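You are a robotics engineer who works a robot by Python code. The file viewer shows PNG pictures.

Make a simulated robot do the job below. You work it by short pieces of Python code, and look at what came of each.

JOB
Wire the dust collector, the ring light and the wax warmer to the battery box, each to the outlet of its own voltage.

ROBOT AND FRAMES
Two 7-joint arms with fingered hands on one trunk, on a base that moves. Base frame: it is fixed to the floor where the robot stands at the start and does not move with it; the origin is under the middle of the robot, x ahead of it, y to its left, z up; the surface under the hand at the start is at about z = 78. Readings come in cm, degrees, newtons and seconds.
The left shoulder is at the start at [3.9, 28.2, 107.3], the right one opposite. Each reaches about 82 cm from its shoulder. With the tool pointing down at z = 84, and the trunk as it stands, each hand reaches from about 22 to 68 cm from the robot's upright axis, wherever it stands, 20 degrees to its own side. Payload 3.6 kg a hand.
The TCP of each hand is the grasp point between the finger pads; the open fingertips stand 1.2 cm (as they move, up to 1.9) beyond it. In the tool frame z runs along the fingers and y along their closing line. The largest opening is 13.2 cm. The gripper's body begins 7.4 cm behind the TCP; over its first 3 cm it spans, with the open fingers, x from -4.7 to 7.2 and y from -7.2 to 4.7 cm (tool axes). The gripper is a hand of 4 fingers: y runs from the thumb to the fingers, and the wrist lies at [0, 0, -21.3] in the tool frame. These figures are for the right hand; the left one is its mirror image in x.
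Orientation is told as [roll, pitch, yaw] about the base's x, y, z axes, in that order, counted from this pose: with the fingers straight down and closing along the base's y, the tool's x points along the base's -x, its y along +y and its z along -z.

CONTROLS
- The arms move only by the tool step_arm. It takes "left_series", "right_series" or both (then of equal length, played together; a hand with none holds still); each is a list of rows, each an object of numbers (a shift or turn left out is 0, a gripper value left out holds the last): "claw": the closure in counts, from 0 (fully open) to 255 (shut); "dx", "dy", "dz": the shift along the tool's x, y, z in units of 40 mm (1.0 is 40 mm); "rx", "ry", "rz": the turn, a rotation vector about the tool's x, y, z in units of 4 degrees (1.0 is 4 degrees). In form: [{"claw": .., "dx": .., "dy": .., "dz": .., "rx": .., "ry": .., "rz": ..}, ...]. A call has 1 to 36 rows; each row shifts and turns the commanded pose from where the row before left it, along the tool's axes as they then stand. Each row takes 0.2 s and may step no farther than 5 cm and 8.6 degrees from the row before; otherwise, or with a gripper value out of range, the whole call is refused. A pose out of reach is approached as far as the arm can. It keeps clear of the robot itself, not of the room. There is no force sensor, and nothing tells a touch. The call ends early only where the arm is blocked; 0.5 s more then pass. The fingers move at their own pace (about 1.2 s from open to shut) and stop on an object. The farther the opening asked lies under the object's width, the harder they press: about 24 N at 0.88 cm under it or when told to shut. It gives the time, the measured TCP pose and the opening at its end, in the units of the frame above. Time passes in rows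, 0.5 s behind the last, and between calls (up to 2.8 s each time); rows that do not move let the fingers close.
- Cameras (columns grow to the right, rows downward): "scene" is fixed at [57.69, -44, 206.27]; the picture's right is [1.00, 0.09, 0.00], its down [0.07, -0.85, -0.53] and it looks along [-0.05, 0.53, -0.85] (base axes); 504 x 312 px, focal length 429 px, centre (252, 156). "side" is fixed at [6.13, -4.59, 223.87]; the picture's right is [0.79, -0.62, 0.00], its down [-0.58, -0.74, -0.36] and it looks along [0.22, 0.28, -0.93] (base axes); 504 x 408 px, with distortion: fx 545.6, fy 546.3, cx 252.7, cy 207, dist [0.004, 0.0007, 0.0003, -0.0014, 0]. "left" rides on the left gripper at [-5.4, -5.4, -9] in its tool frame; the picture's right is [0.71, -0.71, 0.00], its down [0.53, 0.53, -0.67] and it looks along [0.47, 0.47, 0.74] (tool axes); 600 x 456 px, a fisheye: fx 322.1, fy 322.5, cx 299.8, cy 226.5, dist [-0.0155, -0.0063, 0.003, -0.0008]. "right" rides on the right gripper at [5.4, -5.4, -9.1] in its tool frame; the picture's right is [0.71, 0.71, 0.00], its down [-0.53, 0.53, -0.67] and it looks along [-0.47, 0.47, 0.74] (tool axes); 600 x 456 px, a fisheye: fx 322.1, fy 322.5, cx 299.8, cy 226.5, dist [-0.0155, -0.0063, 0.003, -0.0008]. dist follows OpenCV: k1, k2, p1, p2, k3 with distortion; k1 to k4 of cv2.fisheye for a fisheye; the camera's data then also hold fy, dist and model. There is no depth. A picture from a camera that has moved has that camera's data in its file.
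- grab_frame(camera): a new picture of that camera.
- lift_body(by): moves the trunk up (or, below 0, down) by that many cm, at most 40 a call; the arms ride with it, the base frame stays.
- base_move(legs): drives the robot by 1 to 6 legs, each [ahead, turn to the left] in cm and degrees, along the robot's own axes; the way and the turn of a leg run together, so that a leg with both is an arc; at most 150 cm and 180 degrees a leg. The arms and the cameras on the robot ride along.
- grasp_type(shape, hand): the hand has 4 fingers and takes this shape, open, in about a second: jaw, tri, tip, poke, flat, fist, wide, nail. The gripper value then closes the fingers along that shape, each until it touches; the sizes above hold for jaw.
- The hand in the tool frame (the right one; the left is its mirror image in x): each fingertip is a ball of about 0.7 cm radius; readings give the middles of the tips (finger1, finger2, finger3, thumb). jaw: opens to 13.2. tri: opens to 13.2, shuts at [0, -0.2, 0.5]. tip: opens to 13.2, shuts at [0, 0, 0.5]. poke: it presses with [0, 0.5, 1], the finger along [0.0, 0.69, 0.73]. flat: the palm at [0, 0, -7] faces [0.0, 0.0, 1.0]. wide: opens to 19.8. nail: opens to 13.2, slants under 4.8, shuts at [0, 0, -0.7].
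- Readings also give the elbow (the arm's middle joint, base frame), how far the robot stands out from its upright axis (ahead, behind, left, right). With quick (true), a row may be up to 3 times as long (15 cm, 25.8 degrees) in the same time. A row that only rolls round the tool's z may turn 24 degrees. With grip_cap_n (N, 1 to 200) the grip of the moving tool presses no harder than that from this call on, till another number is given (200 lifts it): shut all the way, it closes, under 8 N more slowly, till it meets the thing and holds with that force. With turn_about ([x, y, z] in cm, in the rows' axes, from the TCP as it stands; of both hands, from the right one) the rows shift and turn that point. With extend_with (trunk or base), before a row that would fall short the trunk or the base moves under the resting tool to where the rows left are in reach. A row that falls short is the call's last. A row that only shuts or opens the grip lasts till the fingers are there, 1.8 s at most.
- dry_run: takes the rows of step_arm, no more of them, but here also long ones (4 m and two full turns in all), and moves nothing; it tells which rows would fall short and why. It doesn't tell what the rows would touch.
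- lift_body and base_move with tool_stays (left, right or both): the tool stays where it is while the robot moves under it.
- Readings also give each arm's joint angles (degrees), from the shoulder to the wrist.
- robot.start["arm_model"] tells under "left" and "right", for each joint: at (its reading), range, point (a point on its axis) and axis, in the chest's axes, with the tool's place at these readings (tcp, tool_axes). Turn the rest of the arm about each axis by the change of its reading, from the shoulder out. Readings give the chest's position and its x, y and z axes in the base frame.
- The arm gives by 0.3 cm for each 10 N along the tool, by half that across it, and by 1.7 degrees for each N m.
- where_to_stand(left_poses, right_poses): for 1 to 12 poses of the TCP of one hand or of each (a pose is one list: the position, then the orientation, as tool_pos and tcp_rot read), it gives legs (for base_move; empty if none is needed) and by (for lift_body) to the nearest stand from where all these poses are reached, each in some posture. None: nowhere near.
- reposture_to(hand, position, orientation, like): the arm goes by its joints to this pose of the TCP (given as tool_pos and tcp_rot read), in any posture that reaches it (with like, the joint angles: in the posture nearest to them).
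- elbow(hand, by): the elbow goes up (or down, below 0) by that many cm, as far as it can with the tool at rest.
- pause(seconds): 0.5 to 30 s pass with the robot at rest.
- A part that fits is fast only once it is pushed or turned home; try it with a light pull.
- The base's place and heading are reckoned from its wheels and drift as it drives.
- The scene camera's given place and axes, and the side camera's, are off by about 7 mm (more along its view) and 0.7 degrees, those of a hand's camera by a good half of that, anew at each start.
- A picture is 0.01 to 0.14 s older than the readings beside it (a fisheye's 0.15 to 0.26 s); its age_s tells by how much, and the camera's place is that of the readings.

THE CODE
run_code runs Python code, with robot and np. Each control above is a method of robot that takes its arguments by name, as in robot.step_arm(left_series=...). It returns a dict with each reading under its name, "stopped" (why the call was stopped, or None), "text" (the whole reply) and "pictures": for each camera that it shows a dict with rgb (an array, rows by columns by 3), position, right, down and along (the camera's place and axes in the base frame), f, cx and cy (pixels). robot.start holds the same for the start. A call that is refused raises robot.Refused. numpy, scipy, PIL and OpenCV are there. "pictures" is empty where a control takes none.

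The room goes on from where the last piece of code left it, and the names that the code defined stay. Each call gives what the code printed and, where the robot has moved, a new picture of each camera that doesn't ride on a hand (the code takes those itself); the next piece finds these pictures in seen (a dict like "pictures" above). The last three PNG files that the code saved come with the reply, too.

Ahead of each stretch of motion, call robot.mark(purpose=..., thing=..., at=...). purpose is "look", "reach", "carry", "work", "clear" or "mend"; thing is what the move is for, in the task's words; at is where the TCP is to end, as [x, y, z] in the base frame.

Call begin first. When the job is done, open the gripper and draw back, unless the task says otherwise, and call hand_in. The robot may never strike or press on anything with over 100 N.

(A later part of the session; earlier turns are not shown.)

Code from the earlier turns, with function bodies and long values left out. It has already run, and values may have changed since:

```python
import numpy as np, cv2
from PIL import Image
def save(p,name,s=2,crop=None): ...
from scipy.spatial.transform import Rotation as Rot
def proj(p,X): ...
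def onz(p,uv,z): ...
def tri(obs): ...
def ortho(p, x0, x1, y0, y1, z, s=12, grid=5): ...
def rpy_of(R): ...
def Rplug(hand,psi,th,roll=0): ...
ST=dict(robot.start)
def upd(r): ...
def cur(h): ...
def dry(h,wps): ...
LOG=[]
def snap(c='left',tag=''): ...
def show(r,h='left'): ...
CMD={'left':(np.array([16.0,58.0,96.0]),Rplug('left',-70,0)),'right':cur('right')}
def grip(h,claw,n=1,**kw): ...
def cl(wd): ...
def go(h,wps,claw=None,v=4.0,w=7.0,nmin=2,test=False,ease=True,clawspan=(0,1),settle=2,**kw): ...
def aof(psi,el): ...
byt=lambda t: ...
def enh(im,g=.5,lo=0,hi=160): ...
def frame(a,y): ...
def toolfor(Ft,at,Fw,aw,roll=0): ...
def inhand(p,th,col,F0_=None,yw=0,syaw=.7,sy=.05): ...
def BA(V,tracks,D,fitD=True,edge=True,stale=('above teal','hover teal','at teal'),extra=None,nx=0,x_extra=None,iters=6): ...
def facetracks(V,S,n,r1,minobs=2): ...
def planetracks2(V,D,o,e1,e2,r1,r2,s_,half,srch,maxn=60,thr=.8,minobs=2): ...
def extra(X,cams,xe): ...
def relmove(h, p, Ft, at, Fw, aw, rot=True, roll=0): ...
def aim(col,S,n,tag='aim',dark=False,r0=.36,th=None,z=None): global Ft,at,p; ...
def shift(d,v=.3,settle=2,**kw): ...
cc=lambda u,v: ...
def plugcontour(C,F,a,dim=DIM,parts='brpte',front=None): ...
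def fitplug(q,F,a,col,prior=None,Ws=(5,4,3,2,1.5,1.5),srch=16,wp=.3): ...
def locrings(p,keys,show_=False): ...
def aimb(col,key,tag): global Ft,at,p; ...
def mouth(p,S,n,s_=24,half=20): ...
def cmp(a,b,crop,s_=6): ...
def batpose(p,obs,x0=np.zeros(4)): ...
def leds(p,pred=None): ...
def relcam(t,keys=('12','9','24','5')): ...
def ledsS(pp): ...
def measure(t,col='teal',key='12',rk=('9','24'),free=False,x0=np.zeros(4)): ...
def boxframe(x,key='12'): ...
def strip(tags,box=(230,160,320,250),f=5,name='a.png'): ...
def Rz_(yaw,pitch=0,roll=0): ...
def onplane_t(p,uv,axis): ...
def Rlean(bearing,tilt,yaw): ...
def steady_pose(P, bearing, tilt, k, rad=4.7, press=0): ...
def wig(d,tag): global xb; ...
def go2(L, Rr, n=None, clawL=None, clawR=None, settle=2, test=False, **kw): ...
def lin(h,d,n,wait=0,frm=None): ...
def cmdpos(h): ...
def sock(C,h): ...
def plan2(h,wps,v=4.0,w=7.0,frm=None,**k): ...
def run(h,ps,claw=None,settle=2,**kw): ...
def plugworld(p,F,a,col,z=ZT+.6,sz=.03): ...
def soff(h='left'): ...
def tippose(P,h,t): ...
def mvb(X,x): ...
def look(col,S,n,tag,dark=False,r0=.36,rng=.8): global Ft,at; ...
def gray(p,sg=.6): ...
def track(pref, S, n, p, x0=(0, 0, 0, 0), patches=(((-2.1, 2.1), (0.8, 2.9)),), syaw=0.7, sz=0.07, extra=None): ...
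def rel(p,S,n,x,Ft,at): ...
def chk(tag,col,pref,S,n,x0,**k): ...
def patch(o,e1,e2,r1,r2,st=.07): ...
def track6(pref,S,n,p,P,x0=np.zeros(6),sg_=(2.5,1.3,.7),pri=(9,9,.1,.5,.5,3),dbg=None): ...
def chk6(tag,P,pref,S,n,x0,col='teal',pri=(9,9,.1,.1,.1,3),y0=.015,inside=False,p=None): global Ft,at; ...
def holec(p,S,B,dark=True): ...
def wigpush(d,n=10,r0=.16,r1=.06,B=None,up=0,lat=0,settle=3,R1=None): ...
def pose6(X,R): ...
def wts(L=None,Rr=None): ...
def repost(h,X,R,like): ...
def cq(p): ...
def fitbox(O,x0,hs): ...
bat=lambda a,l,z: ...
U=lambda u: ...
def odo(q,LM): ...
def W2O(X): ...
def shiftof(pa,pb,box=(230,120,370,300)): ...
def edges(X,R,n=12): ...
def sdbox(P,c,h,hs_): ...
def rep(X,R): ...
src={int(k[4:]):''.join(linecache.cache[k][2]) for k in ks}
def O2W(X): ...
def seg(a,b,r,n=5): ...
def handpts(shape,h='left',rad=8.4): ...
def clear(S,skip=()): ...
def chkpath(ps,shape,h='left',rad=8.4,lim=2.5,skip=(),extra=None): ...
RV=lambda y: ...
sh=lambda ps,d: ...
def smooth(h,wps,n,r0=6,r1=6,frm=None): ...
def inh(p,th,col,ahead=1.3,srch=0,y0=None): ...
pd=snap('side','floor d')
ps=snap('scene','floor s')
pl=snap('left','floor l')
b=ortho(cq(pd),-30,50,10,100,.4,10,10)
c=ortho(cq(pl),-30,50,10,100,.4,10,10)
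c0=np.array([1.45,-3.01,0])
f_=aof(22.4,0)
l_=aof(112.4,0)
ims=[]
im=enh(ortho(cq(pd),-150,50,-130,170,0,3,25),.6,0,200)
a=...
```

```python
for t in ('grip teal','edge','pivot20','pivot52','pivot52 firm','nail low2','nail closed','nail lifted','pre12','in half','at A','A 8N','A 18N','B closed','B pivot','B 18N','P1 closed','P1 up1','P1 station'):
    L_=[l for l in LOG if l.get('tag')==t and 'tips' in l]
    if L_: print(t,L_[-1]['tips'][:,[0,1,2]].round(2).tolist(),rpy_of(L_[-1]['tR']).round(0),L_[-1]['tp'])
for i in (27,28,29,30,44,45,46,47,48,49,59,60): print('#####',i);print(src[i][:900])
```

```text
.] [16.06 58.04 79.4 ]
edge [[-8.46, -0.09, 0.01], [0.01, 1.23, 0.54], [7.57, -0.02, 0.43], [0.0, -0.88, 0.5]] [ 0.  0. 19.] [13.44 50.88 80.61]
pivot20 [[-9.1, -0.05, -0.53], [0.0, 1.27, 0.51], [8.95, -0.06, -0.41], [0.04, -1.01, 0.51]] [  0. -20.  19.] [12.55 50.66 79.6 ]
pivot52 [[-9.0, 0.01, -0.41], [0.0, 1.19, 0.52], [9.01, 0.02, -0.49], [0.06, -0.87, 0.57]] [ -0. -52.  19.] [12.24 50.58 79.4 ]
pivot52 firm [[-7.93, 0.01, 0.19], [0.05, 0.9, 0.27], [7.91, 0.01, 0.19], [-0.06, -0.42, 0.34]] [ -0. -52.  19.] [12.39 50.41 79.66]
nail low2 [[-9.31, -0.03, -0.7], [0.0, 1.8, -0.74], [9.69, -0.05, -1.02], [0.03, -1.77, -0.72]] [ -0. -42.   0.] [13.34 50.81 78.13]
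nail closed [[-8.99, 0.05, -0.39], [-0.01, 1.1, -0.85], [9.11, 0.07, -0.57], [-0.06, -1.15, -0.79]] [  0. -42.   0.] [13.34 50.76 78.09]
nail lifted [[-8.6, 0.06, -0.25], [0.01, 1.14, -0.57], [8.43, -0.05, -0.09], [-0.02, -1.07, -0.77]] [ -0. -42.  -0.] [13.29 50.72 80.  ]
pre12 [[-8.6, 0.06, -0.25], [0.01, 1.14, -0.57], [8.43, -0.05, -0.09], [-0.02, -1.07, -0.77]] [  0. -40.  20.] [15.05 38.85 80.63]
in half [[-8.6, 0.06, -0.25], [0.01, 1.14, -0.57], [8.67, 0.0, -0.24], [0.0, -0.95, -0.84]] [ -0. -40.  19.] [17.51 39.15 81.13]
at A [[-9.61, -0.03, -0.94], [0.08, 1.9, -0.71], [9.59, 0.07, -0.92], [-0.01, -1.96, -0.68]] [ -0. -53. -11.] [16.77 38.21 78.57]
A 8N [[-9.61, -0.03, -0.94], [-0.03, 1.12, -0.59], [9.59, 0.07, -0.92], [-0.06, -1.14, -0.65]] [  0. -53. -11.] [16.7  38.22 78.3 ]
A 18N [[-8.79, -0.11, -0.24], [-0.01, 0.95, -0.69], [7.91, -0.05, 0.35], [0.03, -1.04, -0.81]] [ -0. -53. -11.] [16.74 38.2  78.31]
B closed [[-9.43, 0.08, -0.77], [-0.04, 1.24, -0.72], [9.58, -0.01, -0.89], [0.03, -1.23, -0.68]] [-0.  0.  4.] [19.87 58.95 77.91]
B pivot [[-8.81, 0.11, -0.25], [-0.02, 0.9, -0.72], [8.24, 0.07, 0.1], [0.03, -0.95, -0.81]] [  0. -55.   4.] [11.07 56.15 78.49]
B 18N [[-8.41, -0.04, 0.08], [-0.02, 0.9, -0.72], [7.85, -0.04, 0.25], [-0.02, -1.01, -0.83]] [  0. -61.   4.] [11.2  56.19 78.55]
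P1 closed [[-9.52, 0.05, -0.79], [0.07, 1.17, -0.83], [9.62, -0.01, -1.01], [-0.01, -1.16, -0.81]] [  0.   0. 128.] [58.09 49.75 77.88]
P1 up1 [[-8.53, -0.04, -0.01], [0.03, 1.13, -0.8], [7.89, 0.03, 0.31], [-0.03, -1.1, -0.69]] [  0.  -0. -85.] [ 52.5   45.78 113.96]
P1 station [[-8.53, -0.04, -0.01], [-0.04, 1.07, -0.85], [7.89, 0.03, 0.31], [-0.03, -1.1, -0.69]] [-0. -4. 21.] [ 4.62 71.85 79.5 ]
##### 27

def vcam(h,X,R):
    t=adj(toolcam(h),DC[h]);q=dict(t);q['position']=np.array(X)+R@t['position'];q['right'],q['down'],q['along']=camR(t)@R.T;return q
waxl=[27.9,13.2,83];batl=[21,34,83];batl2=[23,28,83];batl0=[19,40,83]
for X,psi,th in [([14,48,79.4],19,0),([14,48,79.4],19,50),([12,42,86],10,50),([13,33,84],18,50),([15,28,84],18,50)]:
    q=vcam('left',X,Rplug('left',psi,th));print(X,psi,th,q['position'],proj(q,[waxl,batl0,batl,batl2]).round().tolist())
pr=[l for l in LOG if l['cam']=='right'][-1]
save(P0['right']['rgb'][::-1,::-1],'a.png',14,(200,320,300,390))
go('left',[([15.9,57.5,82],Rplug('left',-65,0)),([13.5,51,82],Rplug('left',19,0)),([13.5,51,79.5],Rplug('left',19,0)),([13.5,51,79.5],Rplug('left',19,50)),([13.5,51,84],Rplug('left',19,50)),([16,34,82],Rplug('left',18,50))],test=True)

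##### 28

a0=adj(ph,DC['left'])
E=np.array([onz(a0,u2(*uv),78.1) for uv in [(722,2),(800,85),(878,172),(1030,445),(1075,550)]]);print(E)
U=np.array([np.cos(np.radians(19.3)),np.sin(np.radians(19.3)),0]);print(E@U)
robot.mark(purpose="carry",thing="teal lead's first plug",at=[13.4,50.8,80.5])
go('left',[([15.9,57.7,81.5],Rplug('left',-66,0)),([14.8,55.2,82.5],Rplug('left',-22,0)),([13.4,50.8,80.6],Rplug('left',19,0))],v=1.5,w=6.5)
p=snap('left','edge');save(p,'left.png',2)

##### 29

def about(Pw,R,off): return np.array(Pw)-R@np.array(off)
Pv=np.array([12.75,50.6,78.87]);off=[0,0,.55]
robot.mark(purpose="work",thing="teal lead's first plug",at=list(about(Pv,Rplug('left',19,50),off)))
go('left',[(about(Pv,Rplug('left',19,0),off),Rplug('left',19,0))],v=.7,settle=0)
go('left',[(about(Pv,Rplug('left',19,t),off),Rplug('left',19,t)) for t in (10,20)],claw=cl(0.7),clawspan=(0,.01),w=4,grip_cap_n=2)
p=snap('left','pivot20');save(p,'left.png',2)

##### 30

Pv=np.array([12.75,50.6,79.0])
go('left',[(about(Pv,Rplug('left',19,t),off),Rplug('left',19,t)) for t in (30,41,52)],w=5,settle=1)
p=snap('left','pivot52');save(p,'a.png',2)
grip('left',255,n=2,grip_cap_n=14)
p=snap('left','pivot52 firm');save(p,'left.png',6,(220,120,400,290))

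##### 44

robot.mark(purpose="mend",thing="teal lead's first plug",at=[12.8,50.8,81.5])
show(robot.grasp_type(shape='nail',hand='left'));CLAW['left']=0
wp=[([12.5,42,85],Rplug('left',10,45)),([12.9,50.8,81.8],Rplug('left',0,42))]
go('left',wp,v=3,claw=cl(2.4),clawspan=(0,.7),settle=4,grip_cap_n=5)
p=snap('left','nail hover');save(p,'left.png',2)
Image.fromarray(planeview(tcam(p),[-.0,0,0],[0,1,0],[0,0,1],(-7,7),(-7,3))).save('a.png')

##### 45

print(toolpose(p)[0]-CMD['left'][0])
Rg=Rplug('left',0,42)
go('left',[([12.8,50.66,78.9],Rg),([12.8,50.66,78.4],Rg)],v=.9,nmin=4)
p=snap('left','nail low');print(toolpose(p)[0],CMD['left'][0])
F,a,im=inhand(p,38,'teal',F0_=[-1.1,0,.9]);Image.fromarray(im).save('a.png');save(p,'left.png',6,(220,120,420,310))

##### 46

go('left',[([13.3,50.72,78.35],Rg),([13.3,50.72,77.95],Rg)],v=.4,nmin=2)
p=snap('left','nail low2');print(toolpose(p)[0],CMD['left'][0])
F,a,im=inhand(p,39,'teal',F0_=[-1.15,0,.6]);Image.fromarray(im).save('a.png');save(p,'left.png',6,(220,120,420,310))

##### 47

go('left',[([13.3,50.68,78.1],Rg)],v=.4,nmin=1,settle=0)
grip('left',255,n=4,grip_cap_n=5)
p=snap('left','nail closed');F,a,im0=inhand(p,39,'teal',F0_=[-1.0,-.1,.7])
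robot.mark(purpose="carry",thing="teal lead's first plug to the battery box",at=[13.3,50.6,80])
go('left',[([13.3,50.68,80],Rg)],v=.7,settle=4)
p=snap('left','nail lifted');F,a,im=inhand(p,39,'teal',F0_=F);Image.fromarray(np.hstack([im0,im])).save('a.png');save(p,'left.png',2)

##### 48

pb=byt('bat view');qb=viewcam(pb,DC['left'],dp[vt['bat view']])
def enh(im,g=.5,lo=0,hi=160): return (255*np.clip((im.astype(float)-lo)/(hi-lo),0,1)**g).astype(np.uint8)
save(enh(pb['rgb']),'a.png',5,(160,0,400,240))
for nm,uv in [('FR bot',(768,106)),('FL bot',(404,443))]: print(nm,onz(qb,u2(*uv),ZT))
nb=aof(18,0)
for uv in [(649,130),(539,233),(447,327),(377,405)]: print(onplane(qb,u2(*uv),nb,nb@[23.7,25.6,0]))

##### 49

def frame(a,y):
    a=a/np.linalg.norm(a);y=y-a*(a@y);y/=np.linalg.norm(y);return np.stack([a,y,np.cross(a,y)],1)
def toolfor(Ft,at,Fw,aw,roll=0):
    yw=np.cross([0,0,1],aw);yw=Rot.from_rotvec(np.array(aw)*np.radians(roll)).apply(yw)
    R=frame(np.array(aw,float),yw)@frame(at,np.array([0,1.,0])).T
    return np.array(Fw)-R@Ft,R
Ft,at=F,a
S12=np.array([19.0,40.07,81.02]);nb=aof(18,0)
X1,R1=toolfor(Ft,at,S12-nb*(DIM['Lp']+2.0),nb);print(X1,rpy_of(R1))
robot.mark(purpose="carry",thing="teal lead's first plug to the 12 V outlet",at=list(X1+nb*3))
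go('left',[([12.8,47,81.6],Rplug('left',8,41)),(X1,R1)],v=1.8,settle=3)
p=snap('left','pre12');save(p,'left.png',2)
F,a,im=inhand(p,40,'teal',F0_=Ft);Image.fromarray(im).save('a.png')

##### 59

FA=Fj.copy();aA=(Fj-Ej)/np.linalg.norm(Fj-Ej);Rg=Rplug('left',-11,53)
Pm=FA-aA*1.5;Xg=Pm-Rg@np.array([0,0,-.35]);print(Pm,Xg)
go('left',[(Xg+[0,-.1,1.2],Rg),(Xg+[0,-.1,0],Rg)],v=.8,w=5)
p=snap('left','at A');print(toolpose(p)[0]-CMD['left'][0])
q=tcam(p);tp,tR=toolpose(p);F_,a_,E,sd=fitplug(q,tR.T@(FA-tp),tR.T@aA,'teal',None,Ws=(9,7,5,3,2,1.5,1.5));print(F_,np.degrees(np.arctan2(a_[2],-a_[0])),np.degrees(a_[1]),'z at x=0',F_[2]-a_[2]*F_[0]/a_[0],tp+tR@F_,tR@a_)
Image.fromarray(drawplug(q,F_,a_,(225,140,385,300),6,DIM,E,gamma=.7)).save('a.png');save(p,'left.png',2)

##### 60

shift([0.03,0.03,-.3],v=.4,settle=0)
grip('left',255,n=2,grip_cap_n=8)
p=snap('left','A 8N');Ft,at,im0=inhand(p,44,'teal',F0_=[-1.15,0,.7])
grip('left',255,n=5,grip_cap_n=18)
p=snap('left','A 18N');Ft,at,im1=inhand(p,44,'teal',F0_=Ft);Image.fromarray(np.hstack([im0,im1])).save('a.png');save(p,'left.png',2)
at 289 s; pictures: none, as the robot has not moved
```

```python
def simbase(legs,b=None,d=4.5,n=8):
    b=np.array(ST['robot x, y, heading'] if b is None else b,float);out=[]
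    for a,t in legs:
        for i in range(n):
            c=b[:2]+d*aof(b[2],0)[:2];dt=t*1.03/n;c=c+a/n*aof(b[2]+dt/2,0)[:2];b=np.r_[c-d*aof(b[2]+dt,0)[:2],b[2]+dt];out.append(b.copy())
    return out
def rel(b,X): return Rot.from_euler('z',-b[2],degrees=True).apply(np.r_[np.array(X[:2])-b[:2],0])[:2]
def ride(b0,b,X,R): Rz=Rot.from_euler('z',b[2]-b0[2],degrees=True);return Rz.apply(X-np.r_[b0[:2],0])+np.r_[b[:2],0],Rz.as_matrix()@R
XP=np.array([-13.6,49.1]);cord=[(-15.8,50.3),(-5,42.5),(0,38),(5,34),(10,34),(16,39)]
b0=np.array(ST['robot x, y, heading']);Xs=np.array([-18,48,92.]);Rs_=Rplug('left',-40,0)
def basegap(b,P): r_=np.abs(rel(b,P))-[26,25.6];return np.linalg.norm(np.maximum(r_,0))+min(r_.max(),0)
for legs in ([[-8,-15],[-10,-38],[-36,0]],[[-8,-15],[-8,-42],[-32,10]],[[-7,-15],[-7,-45],[-33,12]]):
    B_=simbase(legs);print(legs,B_[-1].round(1),'plug at',rel(B_[-1],XP).round(1),'cord gap %.1f leg gap %.1f'%(min(basegap(b,P) for b in B_ for P in cord),min(basegap(b,(29.5,13)) for b in B_)))
    chkpath([ride(b0,b,Xs,Rs_) for b in B_],'nail',lim=8)
    chkpath([ride(b0,b,*CMD['right']) for b in B_],'jaw','right',.7,lim=8)
X0,R0=CMD['left'];n_=aof(21,0)
A=[(X0-1*n_+[0,0,.3],R0),(X0-2.8*n_+[0,0,.6],R0)]
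A+=plan2('left',[(X0-7*n_+[0,0,3],Rplug('left',18,50)),(np.array([-11,59,87.]),Rplug('left',-5,22)),(Xs,Rs_)],v=3,w=7.5,frm=A[-1]);print(len(A));chkpath(A,'nail');print(dry('left',A))
```

```text
[[-8, -15], [-10, -38], [-36, 0]] [-46.   20.4 -32.2] plug at [12.1 41.5] cord gap 5.9 leg gap 6.9
clear {}
clear {}
[[-8, -15], [-8, -42], [-32, 10]] [-41.1  17.2 -26. ] plug at [10.7 40.7] cord gap 5.9 leg gap 6.9
clear {'bat': (7.29, 15)}
clear {}
[[-7, -15], [-7, -45], [-33, 12]] [-39.2  18.9 -27. ] plug at [ 9.1 38.5] cord gap 5.9 leg gap 5.4
clear {'bat': (7.29, 15)}
clear {}
16
clear {'table': (0.53, 0)}
every row is in reach
left fingertips at the last pose, as now bent (base frame): [[-11.5, 42.7, 92.1], [-17.7, 48.5, 92.6], [-24.5, 53.6, 92.0], [-18.3, 47.8, 92.6]]
at 289 s; pictures: scene, side
```

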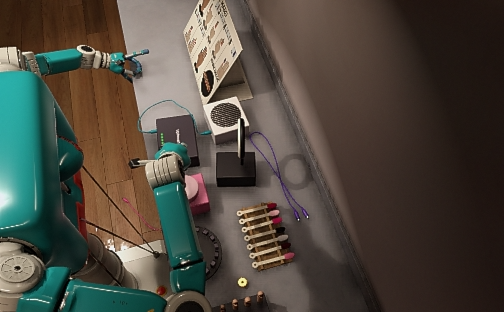

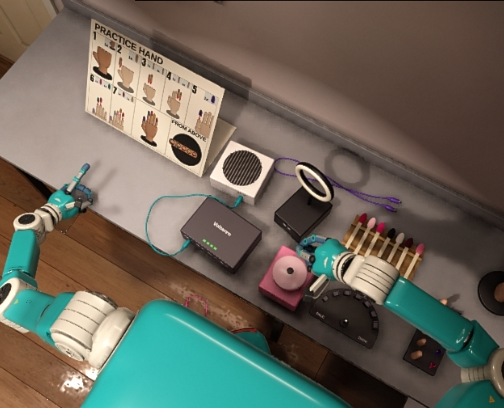

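```python
robot.mark(purpose='mend',thing='pink lead (fallen on the floor)',at=[-13.6,49.1,.1])
n=len(A);run('left',A,claw=255+(cl(2.4)-255)*np.minimum(1,np.arange(1,n+1)/6),settle=0)
pl=snap('left','floor from above')
def resync():
    for h in('left','right'): CMD[h]=(cmdpos(h),cur(h)[1])
r=upd(robot.base_move(legs=[[-8,-15],[-10,-38],[-14,0]]));print(r['stopped'],ST['robot x, y, heading'],simbase([[-8,-15],[-10,-38],[-14,0]],b0)[-1]);resync()
b=np.array(ST['robot x, y, heading']);print('plug rel',rel(b,XP))
pl2=snap('left','floor 2');save(pl,'a.png',2);save(pl2,'b.png',2)
```

```text
stopped: None | t 293.2 left [-18.21, 48.06, 92.01] [-0.1, -0.3, -39.8] w 2.41 q [-66.2, 38.0, 39.2, 129.9, 62.3, -80.9, 10.9] elbow [-38.32, 28.19, 119.53] chest [1.55, -2.95, 127.29]
["left joints allow a turn about the tool's z of: [180.0, -180.0]"]
  lag [-0.21  0.06  0.01] [-0.27 -0.17  0.2 ] tips [[-9.55, 0.09, -0.86], [0.01, 1.84, -0.69], [9.49, -0.12, -0.72], [-0.03, -1.94, -0.75]]
None [-27.6, 4.18, -31.2] [-27.33   8.68 -32.19]
plug rel [-11.29  45.68]
at 298 s; pictures: scene, side, a.png, b.png
```

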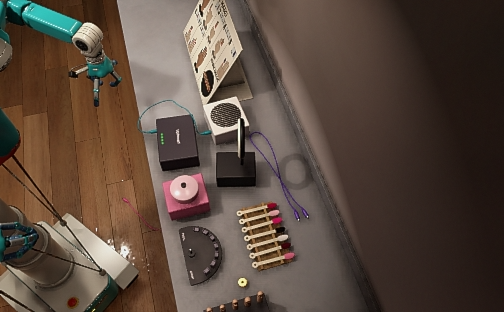

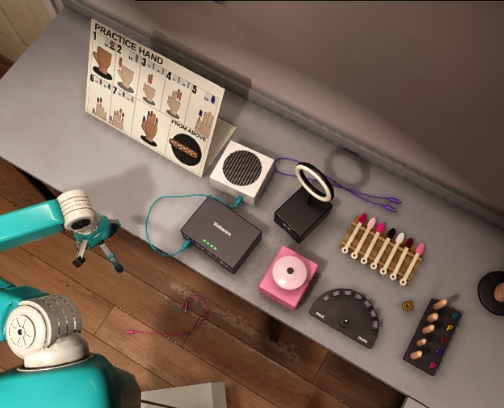

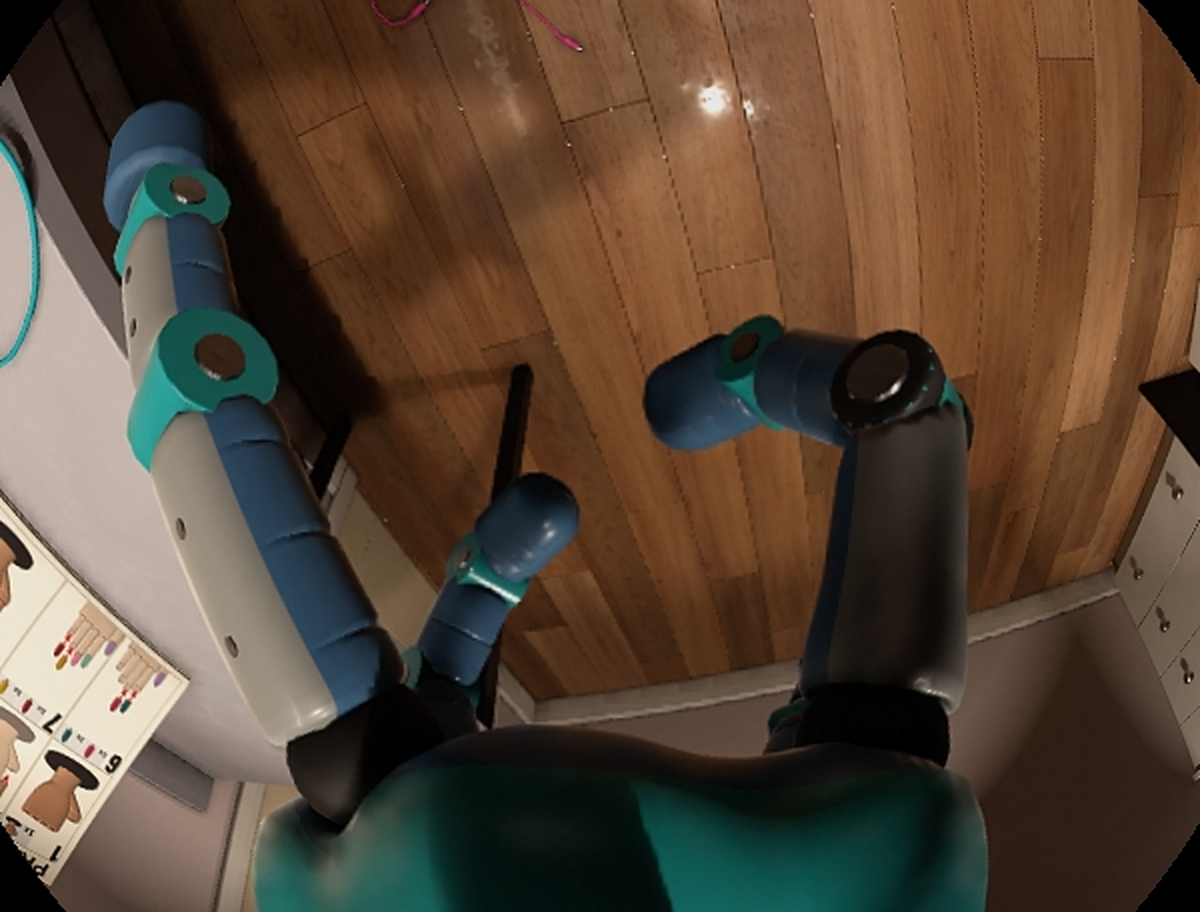

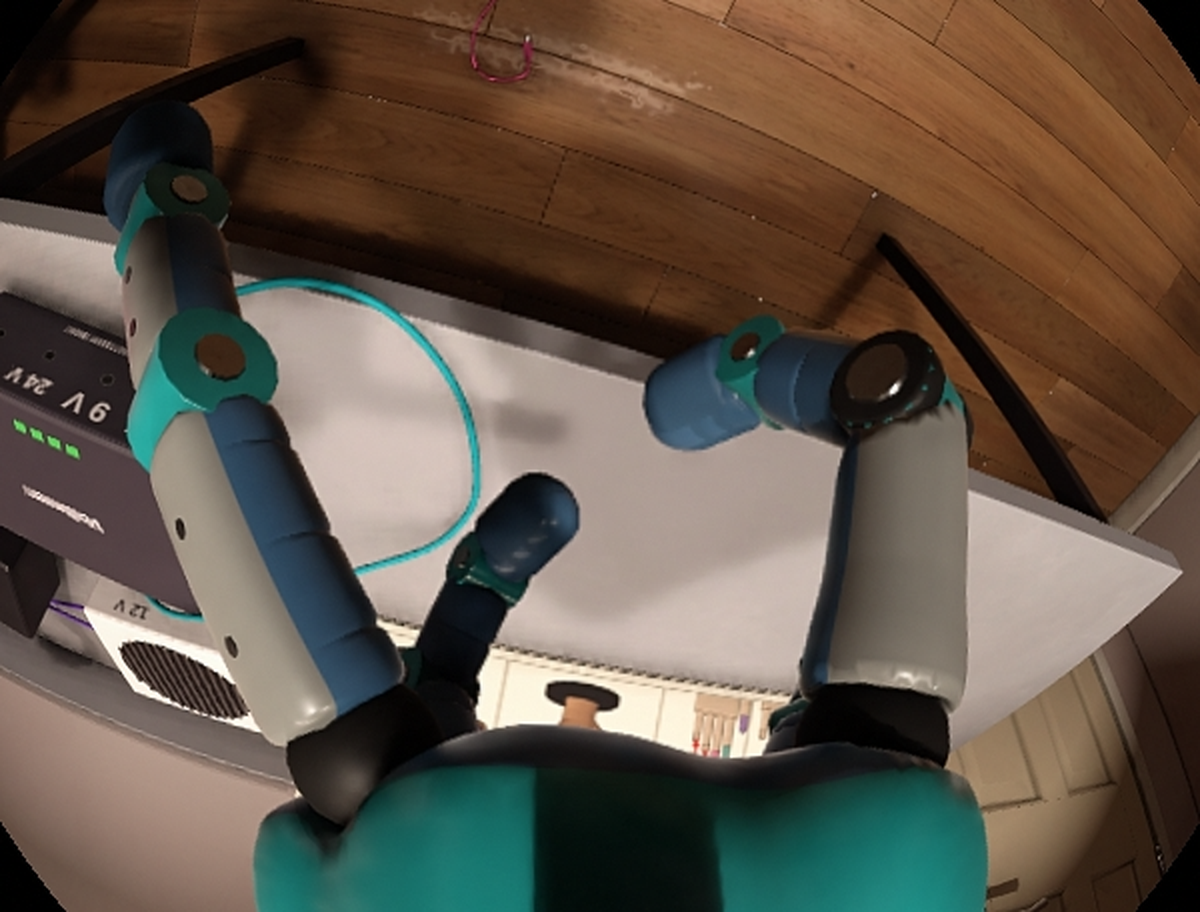

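```python
pd=snap('side','floor d2');print(onz(cq(pd),(126.5,332),.6),onz(cq(pd),(136,332),.6))
legs=[[-12,-16],[-11,16]];print(rel(simbase(legs,d=0)[-1],XP))
r=upd(robot.base_move(legs=legs));print(r['stopped'],ST['robot x, y, heading']);resync()
b=np.array(ST['robot x, y, heading']);print('plug rel',rel(b,XP),'left',CMD['left'][0],'right',CMD['right'][0],ST['right_elbow'])
ed=lambda X:(X[0]-(9.66-.39*(X[1]-50)))*.932
print([round(ed(X),1) for X in (CMD['left'][0],CMD['right'][0],ST['right_elbow'],ST['left_elbow'])])
assert max(ed(X) for X in (CMD['left'][0],CMD['right'][0],ST['right_elbow'],ST['left_elbow']))<-19
r=upd(robot.lift_body(by=-30));show(r,'left');show(r,'right');print(ST['chest axes'],ST['trunk travel left (down, up)'],ST['stands out']);resync()
```

```text
[-15.09  50.25   0.6 ] [-12.11  47.87   0.6 ]
[11.39 42.39]
None [-45.97, 18.56, -31.7]
plug rel [11.49 42.99] left [-15.99  64.5   92.02] right [-12.39   1.71 110.93] [-39.75, -31.14, 117.93]
[np.float64(-18.6), np.float64(-38.1), -75.5, -42.9]
Traceback (most recent call last):
  File "code190", line 7, in <module>
    assert max(ed(X) for X in (CMD['left'][0],CMD['right'][0],ST['right_elbow'],ST['left_elbow']))<-19
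           ^^^^^^^^^^^^^^^^^^^^^^^^^^^^^^^^^^^^^^^^^^^^^^^^^^^^^^^^^^^^^^^^^^^^^^^^^^^^^^^^^^^^^^^^^^^
AssertionError
at 301 s; pictures: scene, side
```

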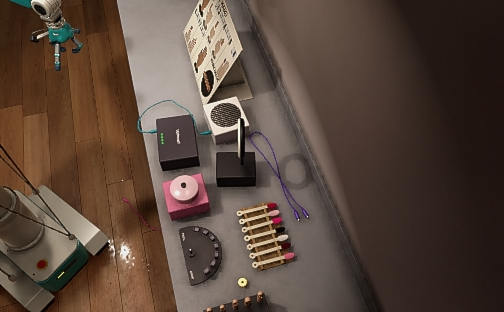

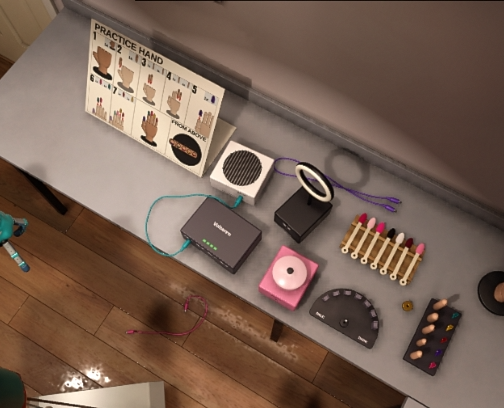

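```python
r=upd(robot.lift_body(by=-30));show(r,'left');show(r,'right');print(ST['chest axes'],ST['trunk travel left (down, up)'],ST['stands out']);resync()
pl=snap('left','floor 3');save(pl,'a.png',2)
```

```text
stopped: None | t 304.9 left [-16.03, 64.56, 62.07] [0.1, 0.1, -94.2] w 2.41 q [-66.7, 35.6, 40.0, 130.2, 64.2, -74.0, 7.9] elbow [-43.41, 67.88, 93.03] chest [-43.26, 17.24, 97.16]
stopped: None | t 304.9 right [-12.36, 1.7, 81.17] [35.0, 30.1, -79.9] w 0.0 q [62.8, 33.5, -47.3, 127.6, 62.6, -72.8, 61.5] elbow [-37.51, -31.19, 84.14] chest [-43.26, 17.24, 97.16]
[[0.8435, -0.519, -0.1386], [0.5241, 0.8517, 0.0], [0.118, -0.0726, 0.9904]] [-24.9, 42.6] [41.0, 30.1, 64.2, 44.8]
at 305 s; pictures: scene, side, a.png
```

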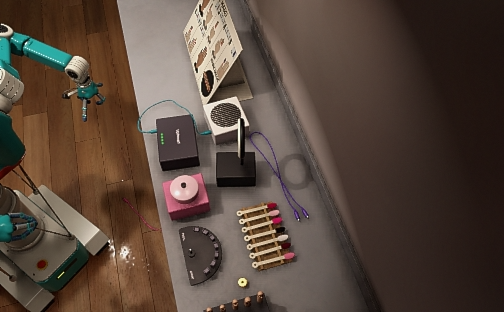

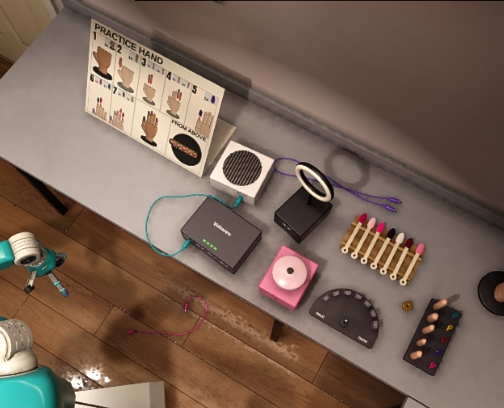

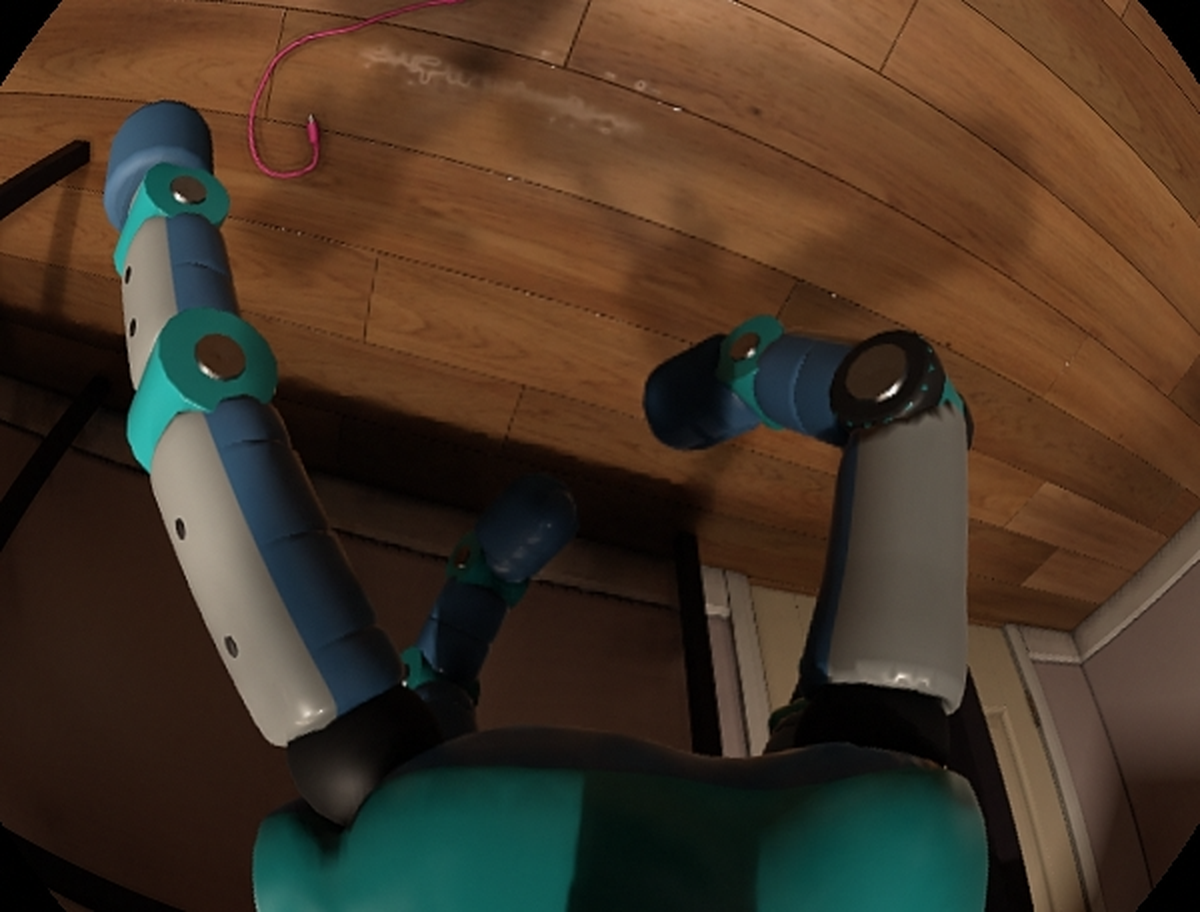

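```python
r=upd(robot.lift_body(by=-24.5));show(r,'left');show(r,'right');print(ST['chest axes'],ST['trunk travel left (down, up)'],ST['stands out']);resync()
CMD['left']=(CMD['left'][0],RV(rpy_of(CMD['left'][1])[2])) if abs(rpy_of(CMD['left'][1])[:2]).max()<.5 else CMD['left']
X0,R0=CMD['left'];print(X0,rpy_of(R0))
PF=np.array([-13.2,48.9,0])
A=plan2('left',[((X0+PF)/2+[0,0,2],RV(-150)),(PF+[0,0,12],RV(-200)),(PF+[0,0,6],RV(-212))],v=3,w=8);print(len(A),dry('left',A+[(PF+[0,0,-.2],RV(-212))]))
```

```text
stopped: None | t 309.0 left [-16.06, 64.44, 37.45] [0.0, 0.1, -94.3] w 2.41 q [-65.2, 31.9, 37.6, 127.5, 70.3, -55.5, -0.1] elbow [-39.44, 63.26, 76.1] chest [-37.6, 13.71, 72.95]
stopped: None | t 309.0 right [-12.28, 1.61, 56.45] [34.9, 30.3, -79.9] w 0.0 q [74.9, 30.6, -42.4, 140.3, 54.7, -87.0, 69.8] elbow [-30.8, -31.09, 54.72] chest [-37.6, 13.71, 72.95]
[[0.7553, -0.4648, -0.4621], [0.5241, 0.8516, 0.0], [0.3935, -0.2421, 0.8869]] [-0.4, 67.1] [46.0, 26.1, 64.2, 42.4]
[-15.99  64.49  37.52] [  0.    0.  -94.3]
17 every row is in reach
left fingertips at the last pose, as now bent (base frame): [[-21.2, 54.0, 0.8], [-14.0, 47.4, 0.6], [-5.0, 43.9, 0.7], [-12.1, 50.5, 0.6]]
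at 309 s; pictures: scene, side
```

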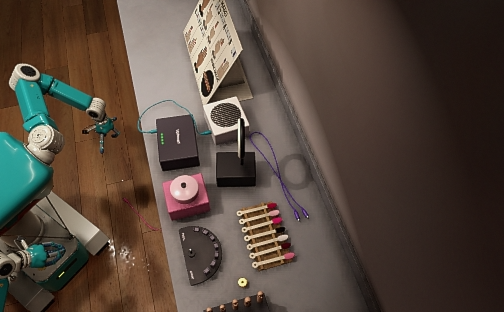

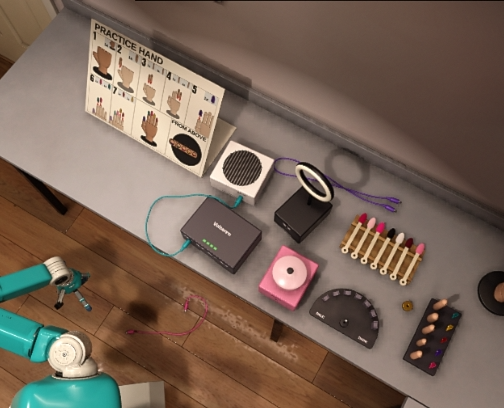

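```python
run('left',A,settle=3,grip_cap_n=5)
pl=snap('left','F hover');save(pl,'a.png',2)
Image.fromarray(enh(ortho(cq(pl),-24,-2,38,60,.6,40,2),.7,0,220)).save('c.png')
```

```text
stopped: None | t 313.1 left [-13.2, 48.87, 5.8] [-0.2, -0.1, 148.0] w 2.41 q [-11.0, 40.3, -23.2, 88.4, 23.6, -37.7, -68.0] elbow [-23.19, 60.7, 51.67] chest [-37.51, 13.54, 72.61]
["left joints allow a turn about the tool's z of: [240.0, -190.0]"]
  lag [ 0.   -0.03 -0.2 ] [ 0.22 -0.02 -0.  ] tips [[-9.55, 0.09, -0.86], [0.01, 1.84, -0.69], [9.49, -0.12, -0.72], [-0.03, -1.94, -0.75]]
at 313 s; pictures: scene, side, a.png, c.png
```

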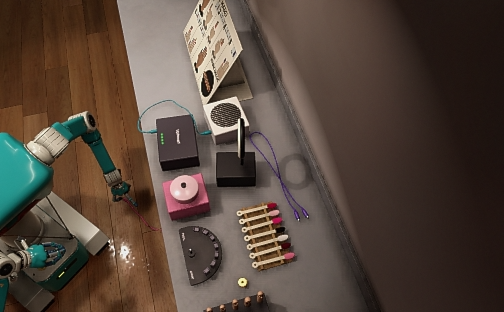

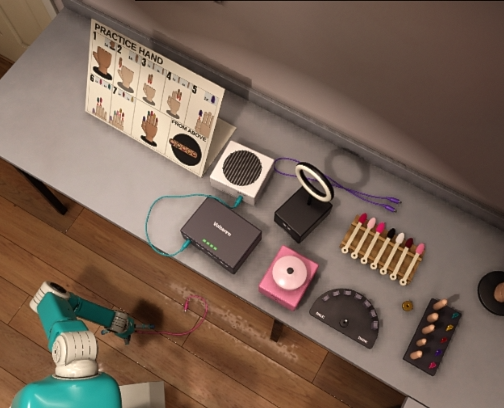

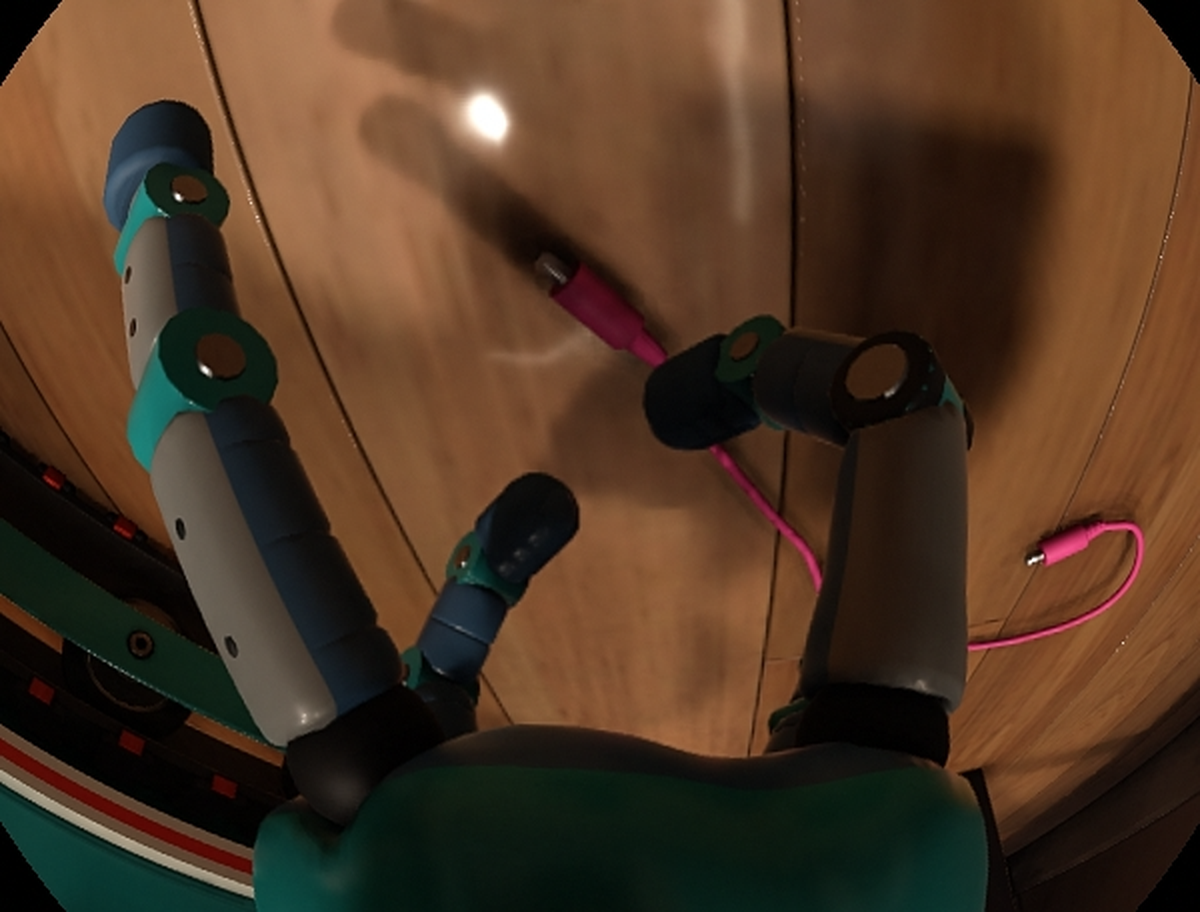

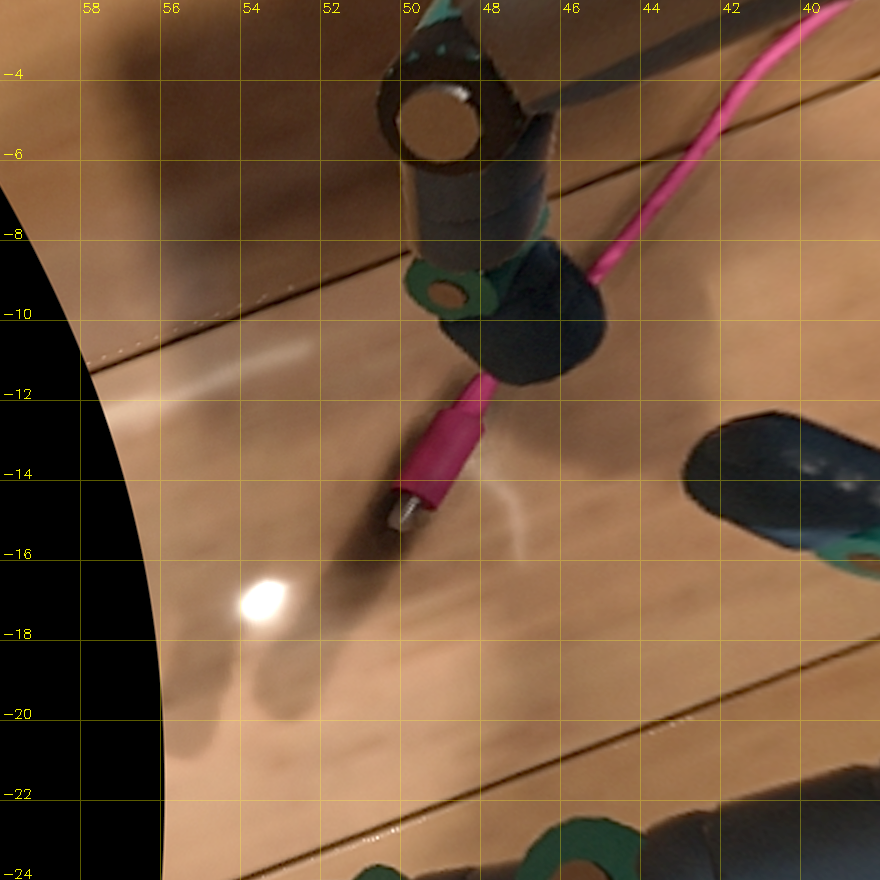

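```python
F_,a_,im=plugworld(pl,[-14.4,49.6,.6],aof(149,0),'pink',z=.6)
Ff,af,im=plugworld(pl,F_,a_,'pink',z=.6,sz=3)
off=pl['pose'][0]-CMD['left'][0];print(off)
hF=np.degrees(np.arctan2(a_[1],a_[0]));Pp=F_-1.6*aof(hF,0);X=np.array([Pp[0]-off[0],Pp[1]-off[1],0])
go('left',[(X+[0,0,1.6],RV(hF))],v=1.5,settle=3)
p2=snap('left','F low');F2,a2,im=plugworld(p2,F_,a_,'pink',z=.6);Image.fromarray(im).save('b.png');save(p2,'a.png',2)
Ff2,af2,_=plugworld(p2,F2,a2,'pink',z=.6,sz=3)
print(tri([(cq(pl),proj(cq(pl),F_)[0]),(cq(p2),proj(cq(p2),F2)[0])]));print(p2['pose'][0]-CMD['left'][0])
```

```text
F hover F [-14.51  49.71   0.6 ] heading 146.7 el 2.9
F hover F [-14.45  49.27  -0.21] heading 147.9 el 0.2
[-0.04 -0.03 -0.16]
stopped: None | t 314.6 left [-13.07, 48.7, 1.44] [0.0, -0.1, 147.0] w 2.41 q [-4.1, 36.9, -27.2, 74.9, 25.5, -31.3, -71.2] elbow [-22.19, 57.94, 48.82] chest [-37.51, 13.54, 72.61]
["left joints allow a turn about the tool's z of: [250.0, -220.0]"]
  lag [ 0.06 -0.16 -0.16] [0.05 0.08 0.27] tips [[-9.55, 0.09, -0.86], [0.01, 1.84, -0.69], [9.49, -0.12, -0.72], [-0.03, -1.94, -0.75]]
F low F [-14.48  49.69   0.6 ] heading 148.5 el 0.2
F low F [-14.47  49.49   0.33] heading 148.4 el 0.2
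(array([-14.5 ,  49.74,   0.67]), [[0.3, 0.1], [-0.4, -0.1]])
[ 0.01 -0.09 -0.1 ]
at 315 s; pictures: scene, side, b.png, a.png
```

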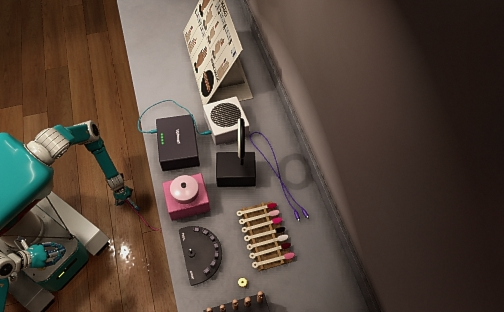

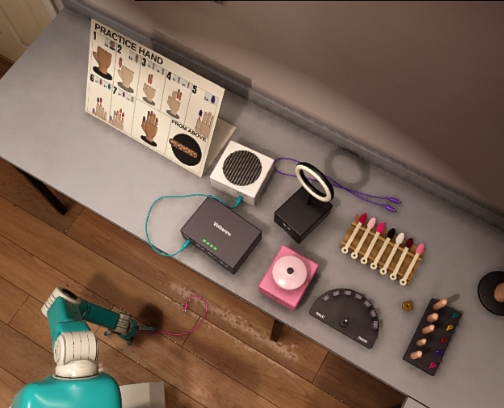

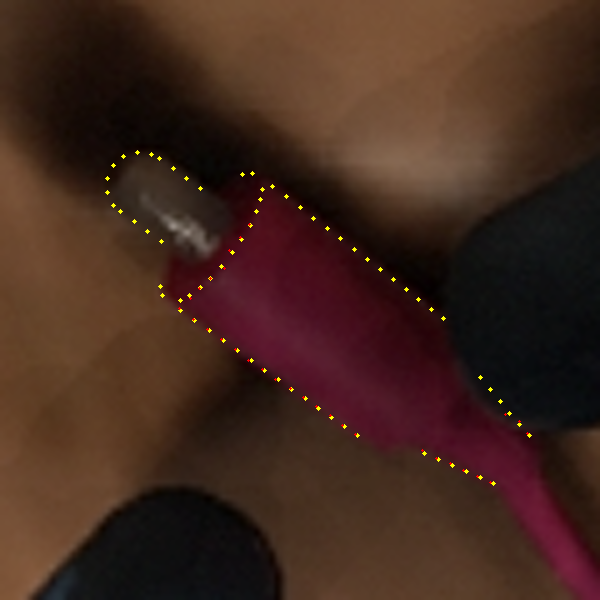

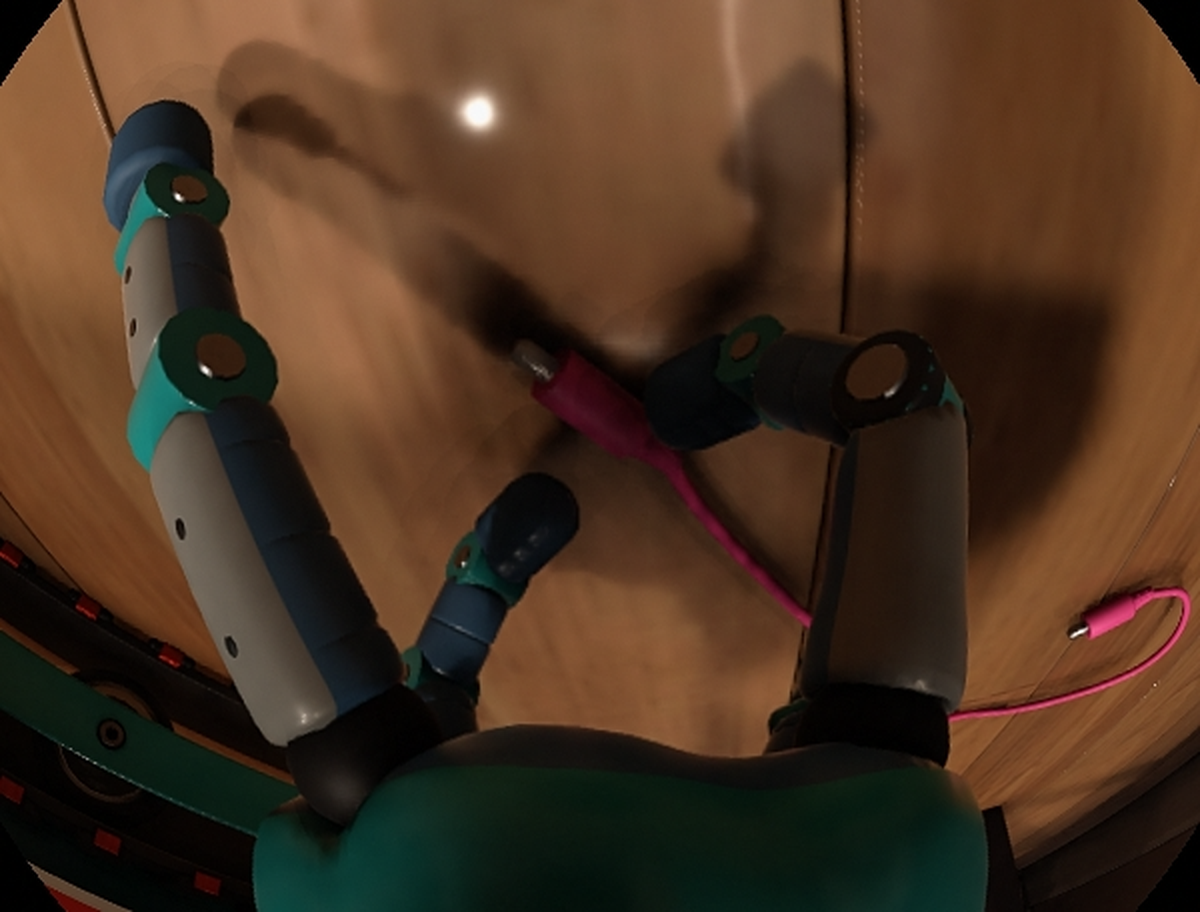

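```python
off=p2['pose'][0]-CMD['left'][0];hF=148.2;Pp=F2-1.6*aof(hF,0);X=np.array([Pp[0]-off[0],Pp[1]-off[1],-.1])
run('left',[(X+[0,0,.9],RV(hF)),(X+[0,0,.3],RV(hF)),(X,RV(hF))],settle=1)
grip('left',255,n=4,grip_cap_n=5)
pl=snap('left','F closed');Ft,at,im=inh(pl,0,'pink',1.6);Image.fromarray(im).save('b.png');strip(['B closed','F closed'],(230,160,360,290),f=4)
```

```text
stopped: None | t 315.6 left [-13.14, 48.93, -0.15] [-0.1, -0.1, 148.1] w 2.47 q [-1.7, 35.3, -28.3, 69.3, 26.8, -28.7, -72.0] elbow [-21.5, 56.49, 48.03] chest [-37.52, 13.53, 72.61]
["left joints allow a turn about the tool's z of: [250.0, -240.0]"]
  lag [-0.01 -0.01 -0.05] [ 0.14  0.03 -0.1 ] tips [[-9.55, 0.09, -0.86], [0.01, 1.84, -0.69], [9.49, -0.12, -0.72], [-0.06, -1.79, -0.64]]
stopped: None | t 316.9 left [-13.03, 48.8, -0.1] [0.0, 0.1, 148.0] w 1.07 q [-1.7, 35.3, -28.3, 69.4, 26.7, -28.5, -72.0] elbow [-21.5, 56.49, 48.03] chest [-37.52, 13.53, 72.61]
["left joints allow a turn about the tool's z of: [250.0, -240.0]"]
[[-9.34, 0.01, -0.62], [-0.05, 1.05, -0.78], [9.25, -0.02, -0.63], [-0.04, -1.06, -0.77]]
F closed F [-1.54 -0.01 -0.59] pitch -0.7 yaw 0.0 ahead 1.54 offset [-0.   -0.01  0.08]
at 317 s; pictures: scene, side, b.png, a.png
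```

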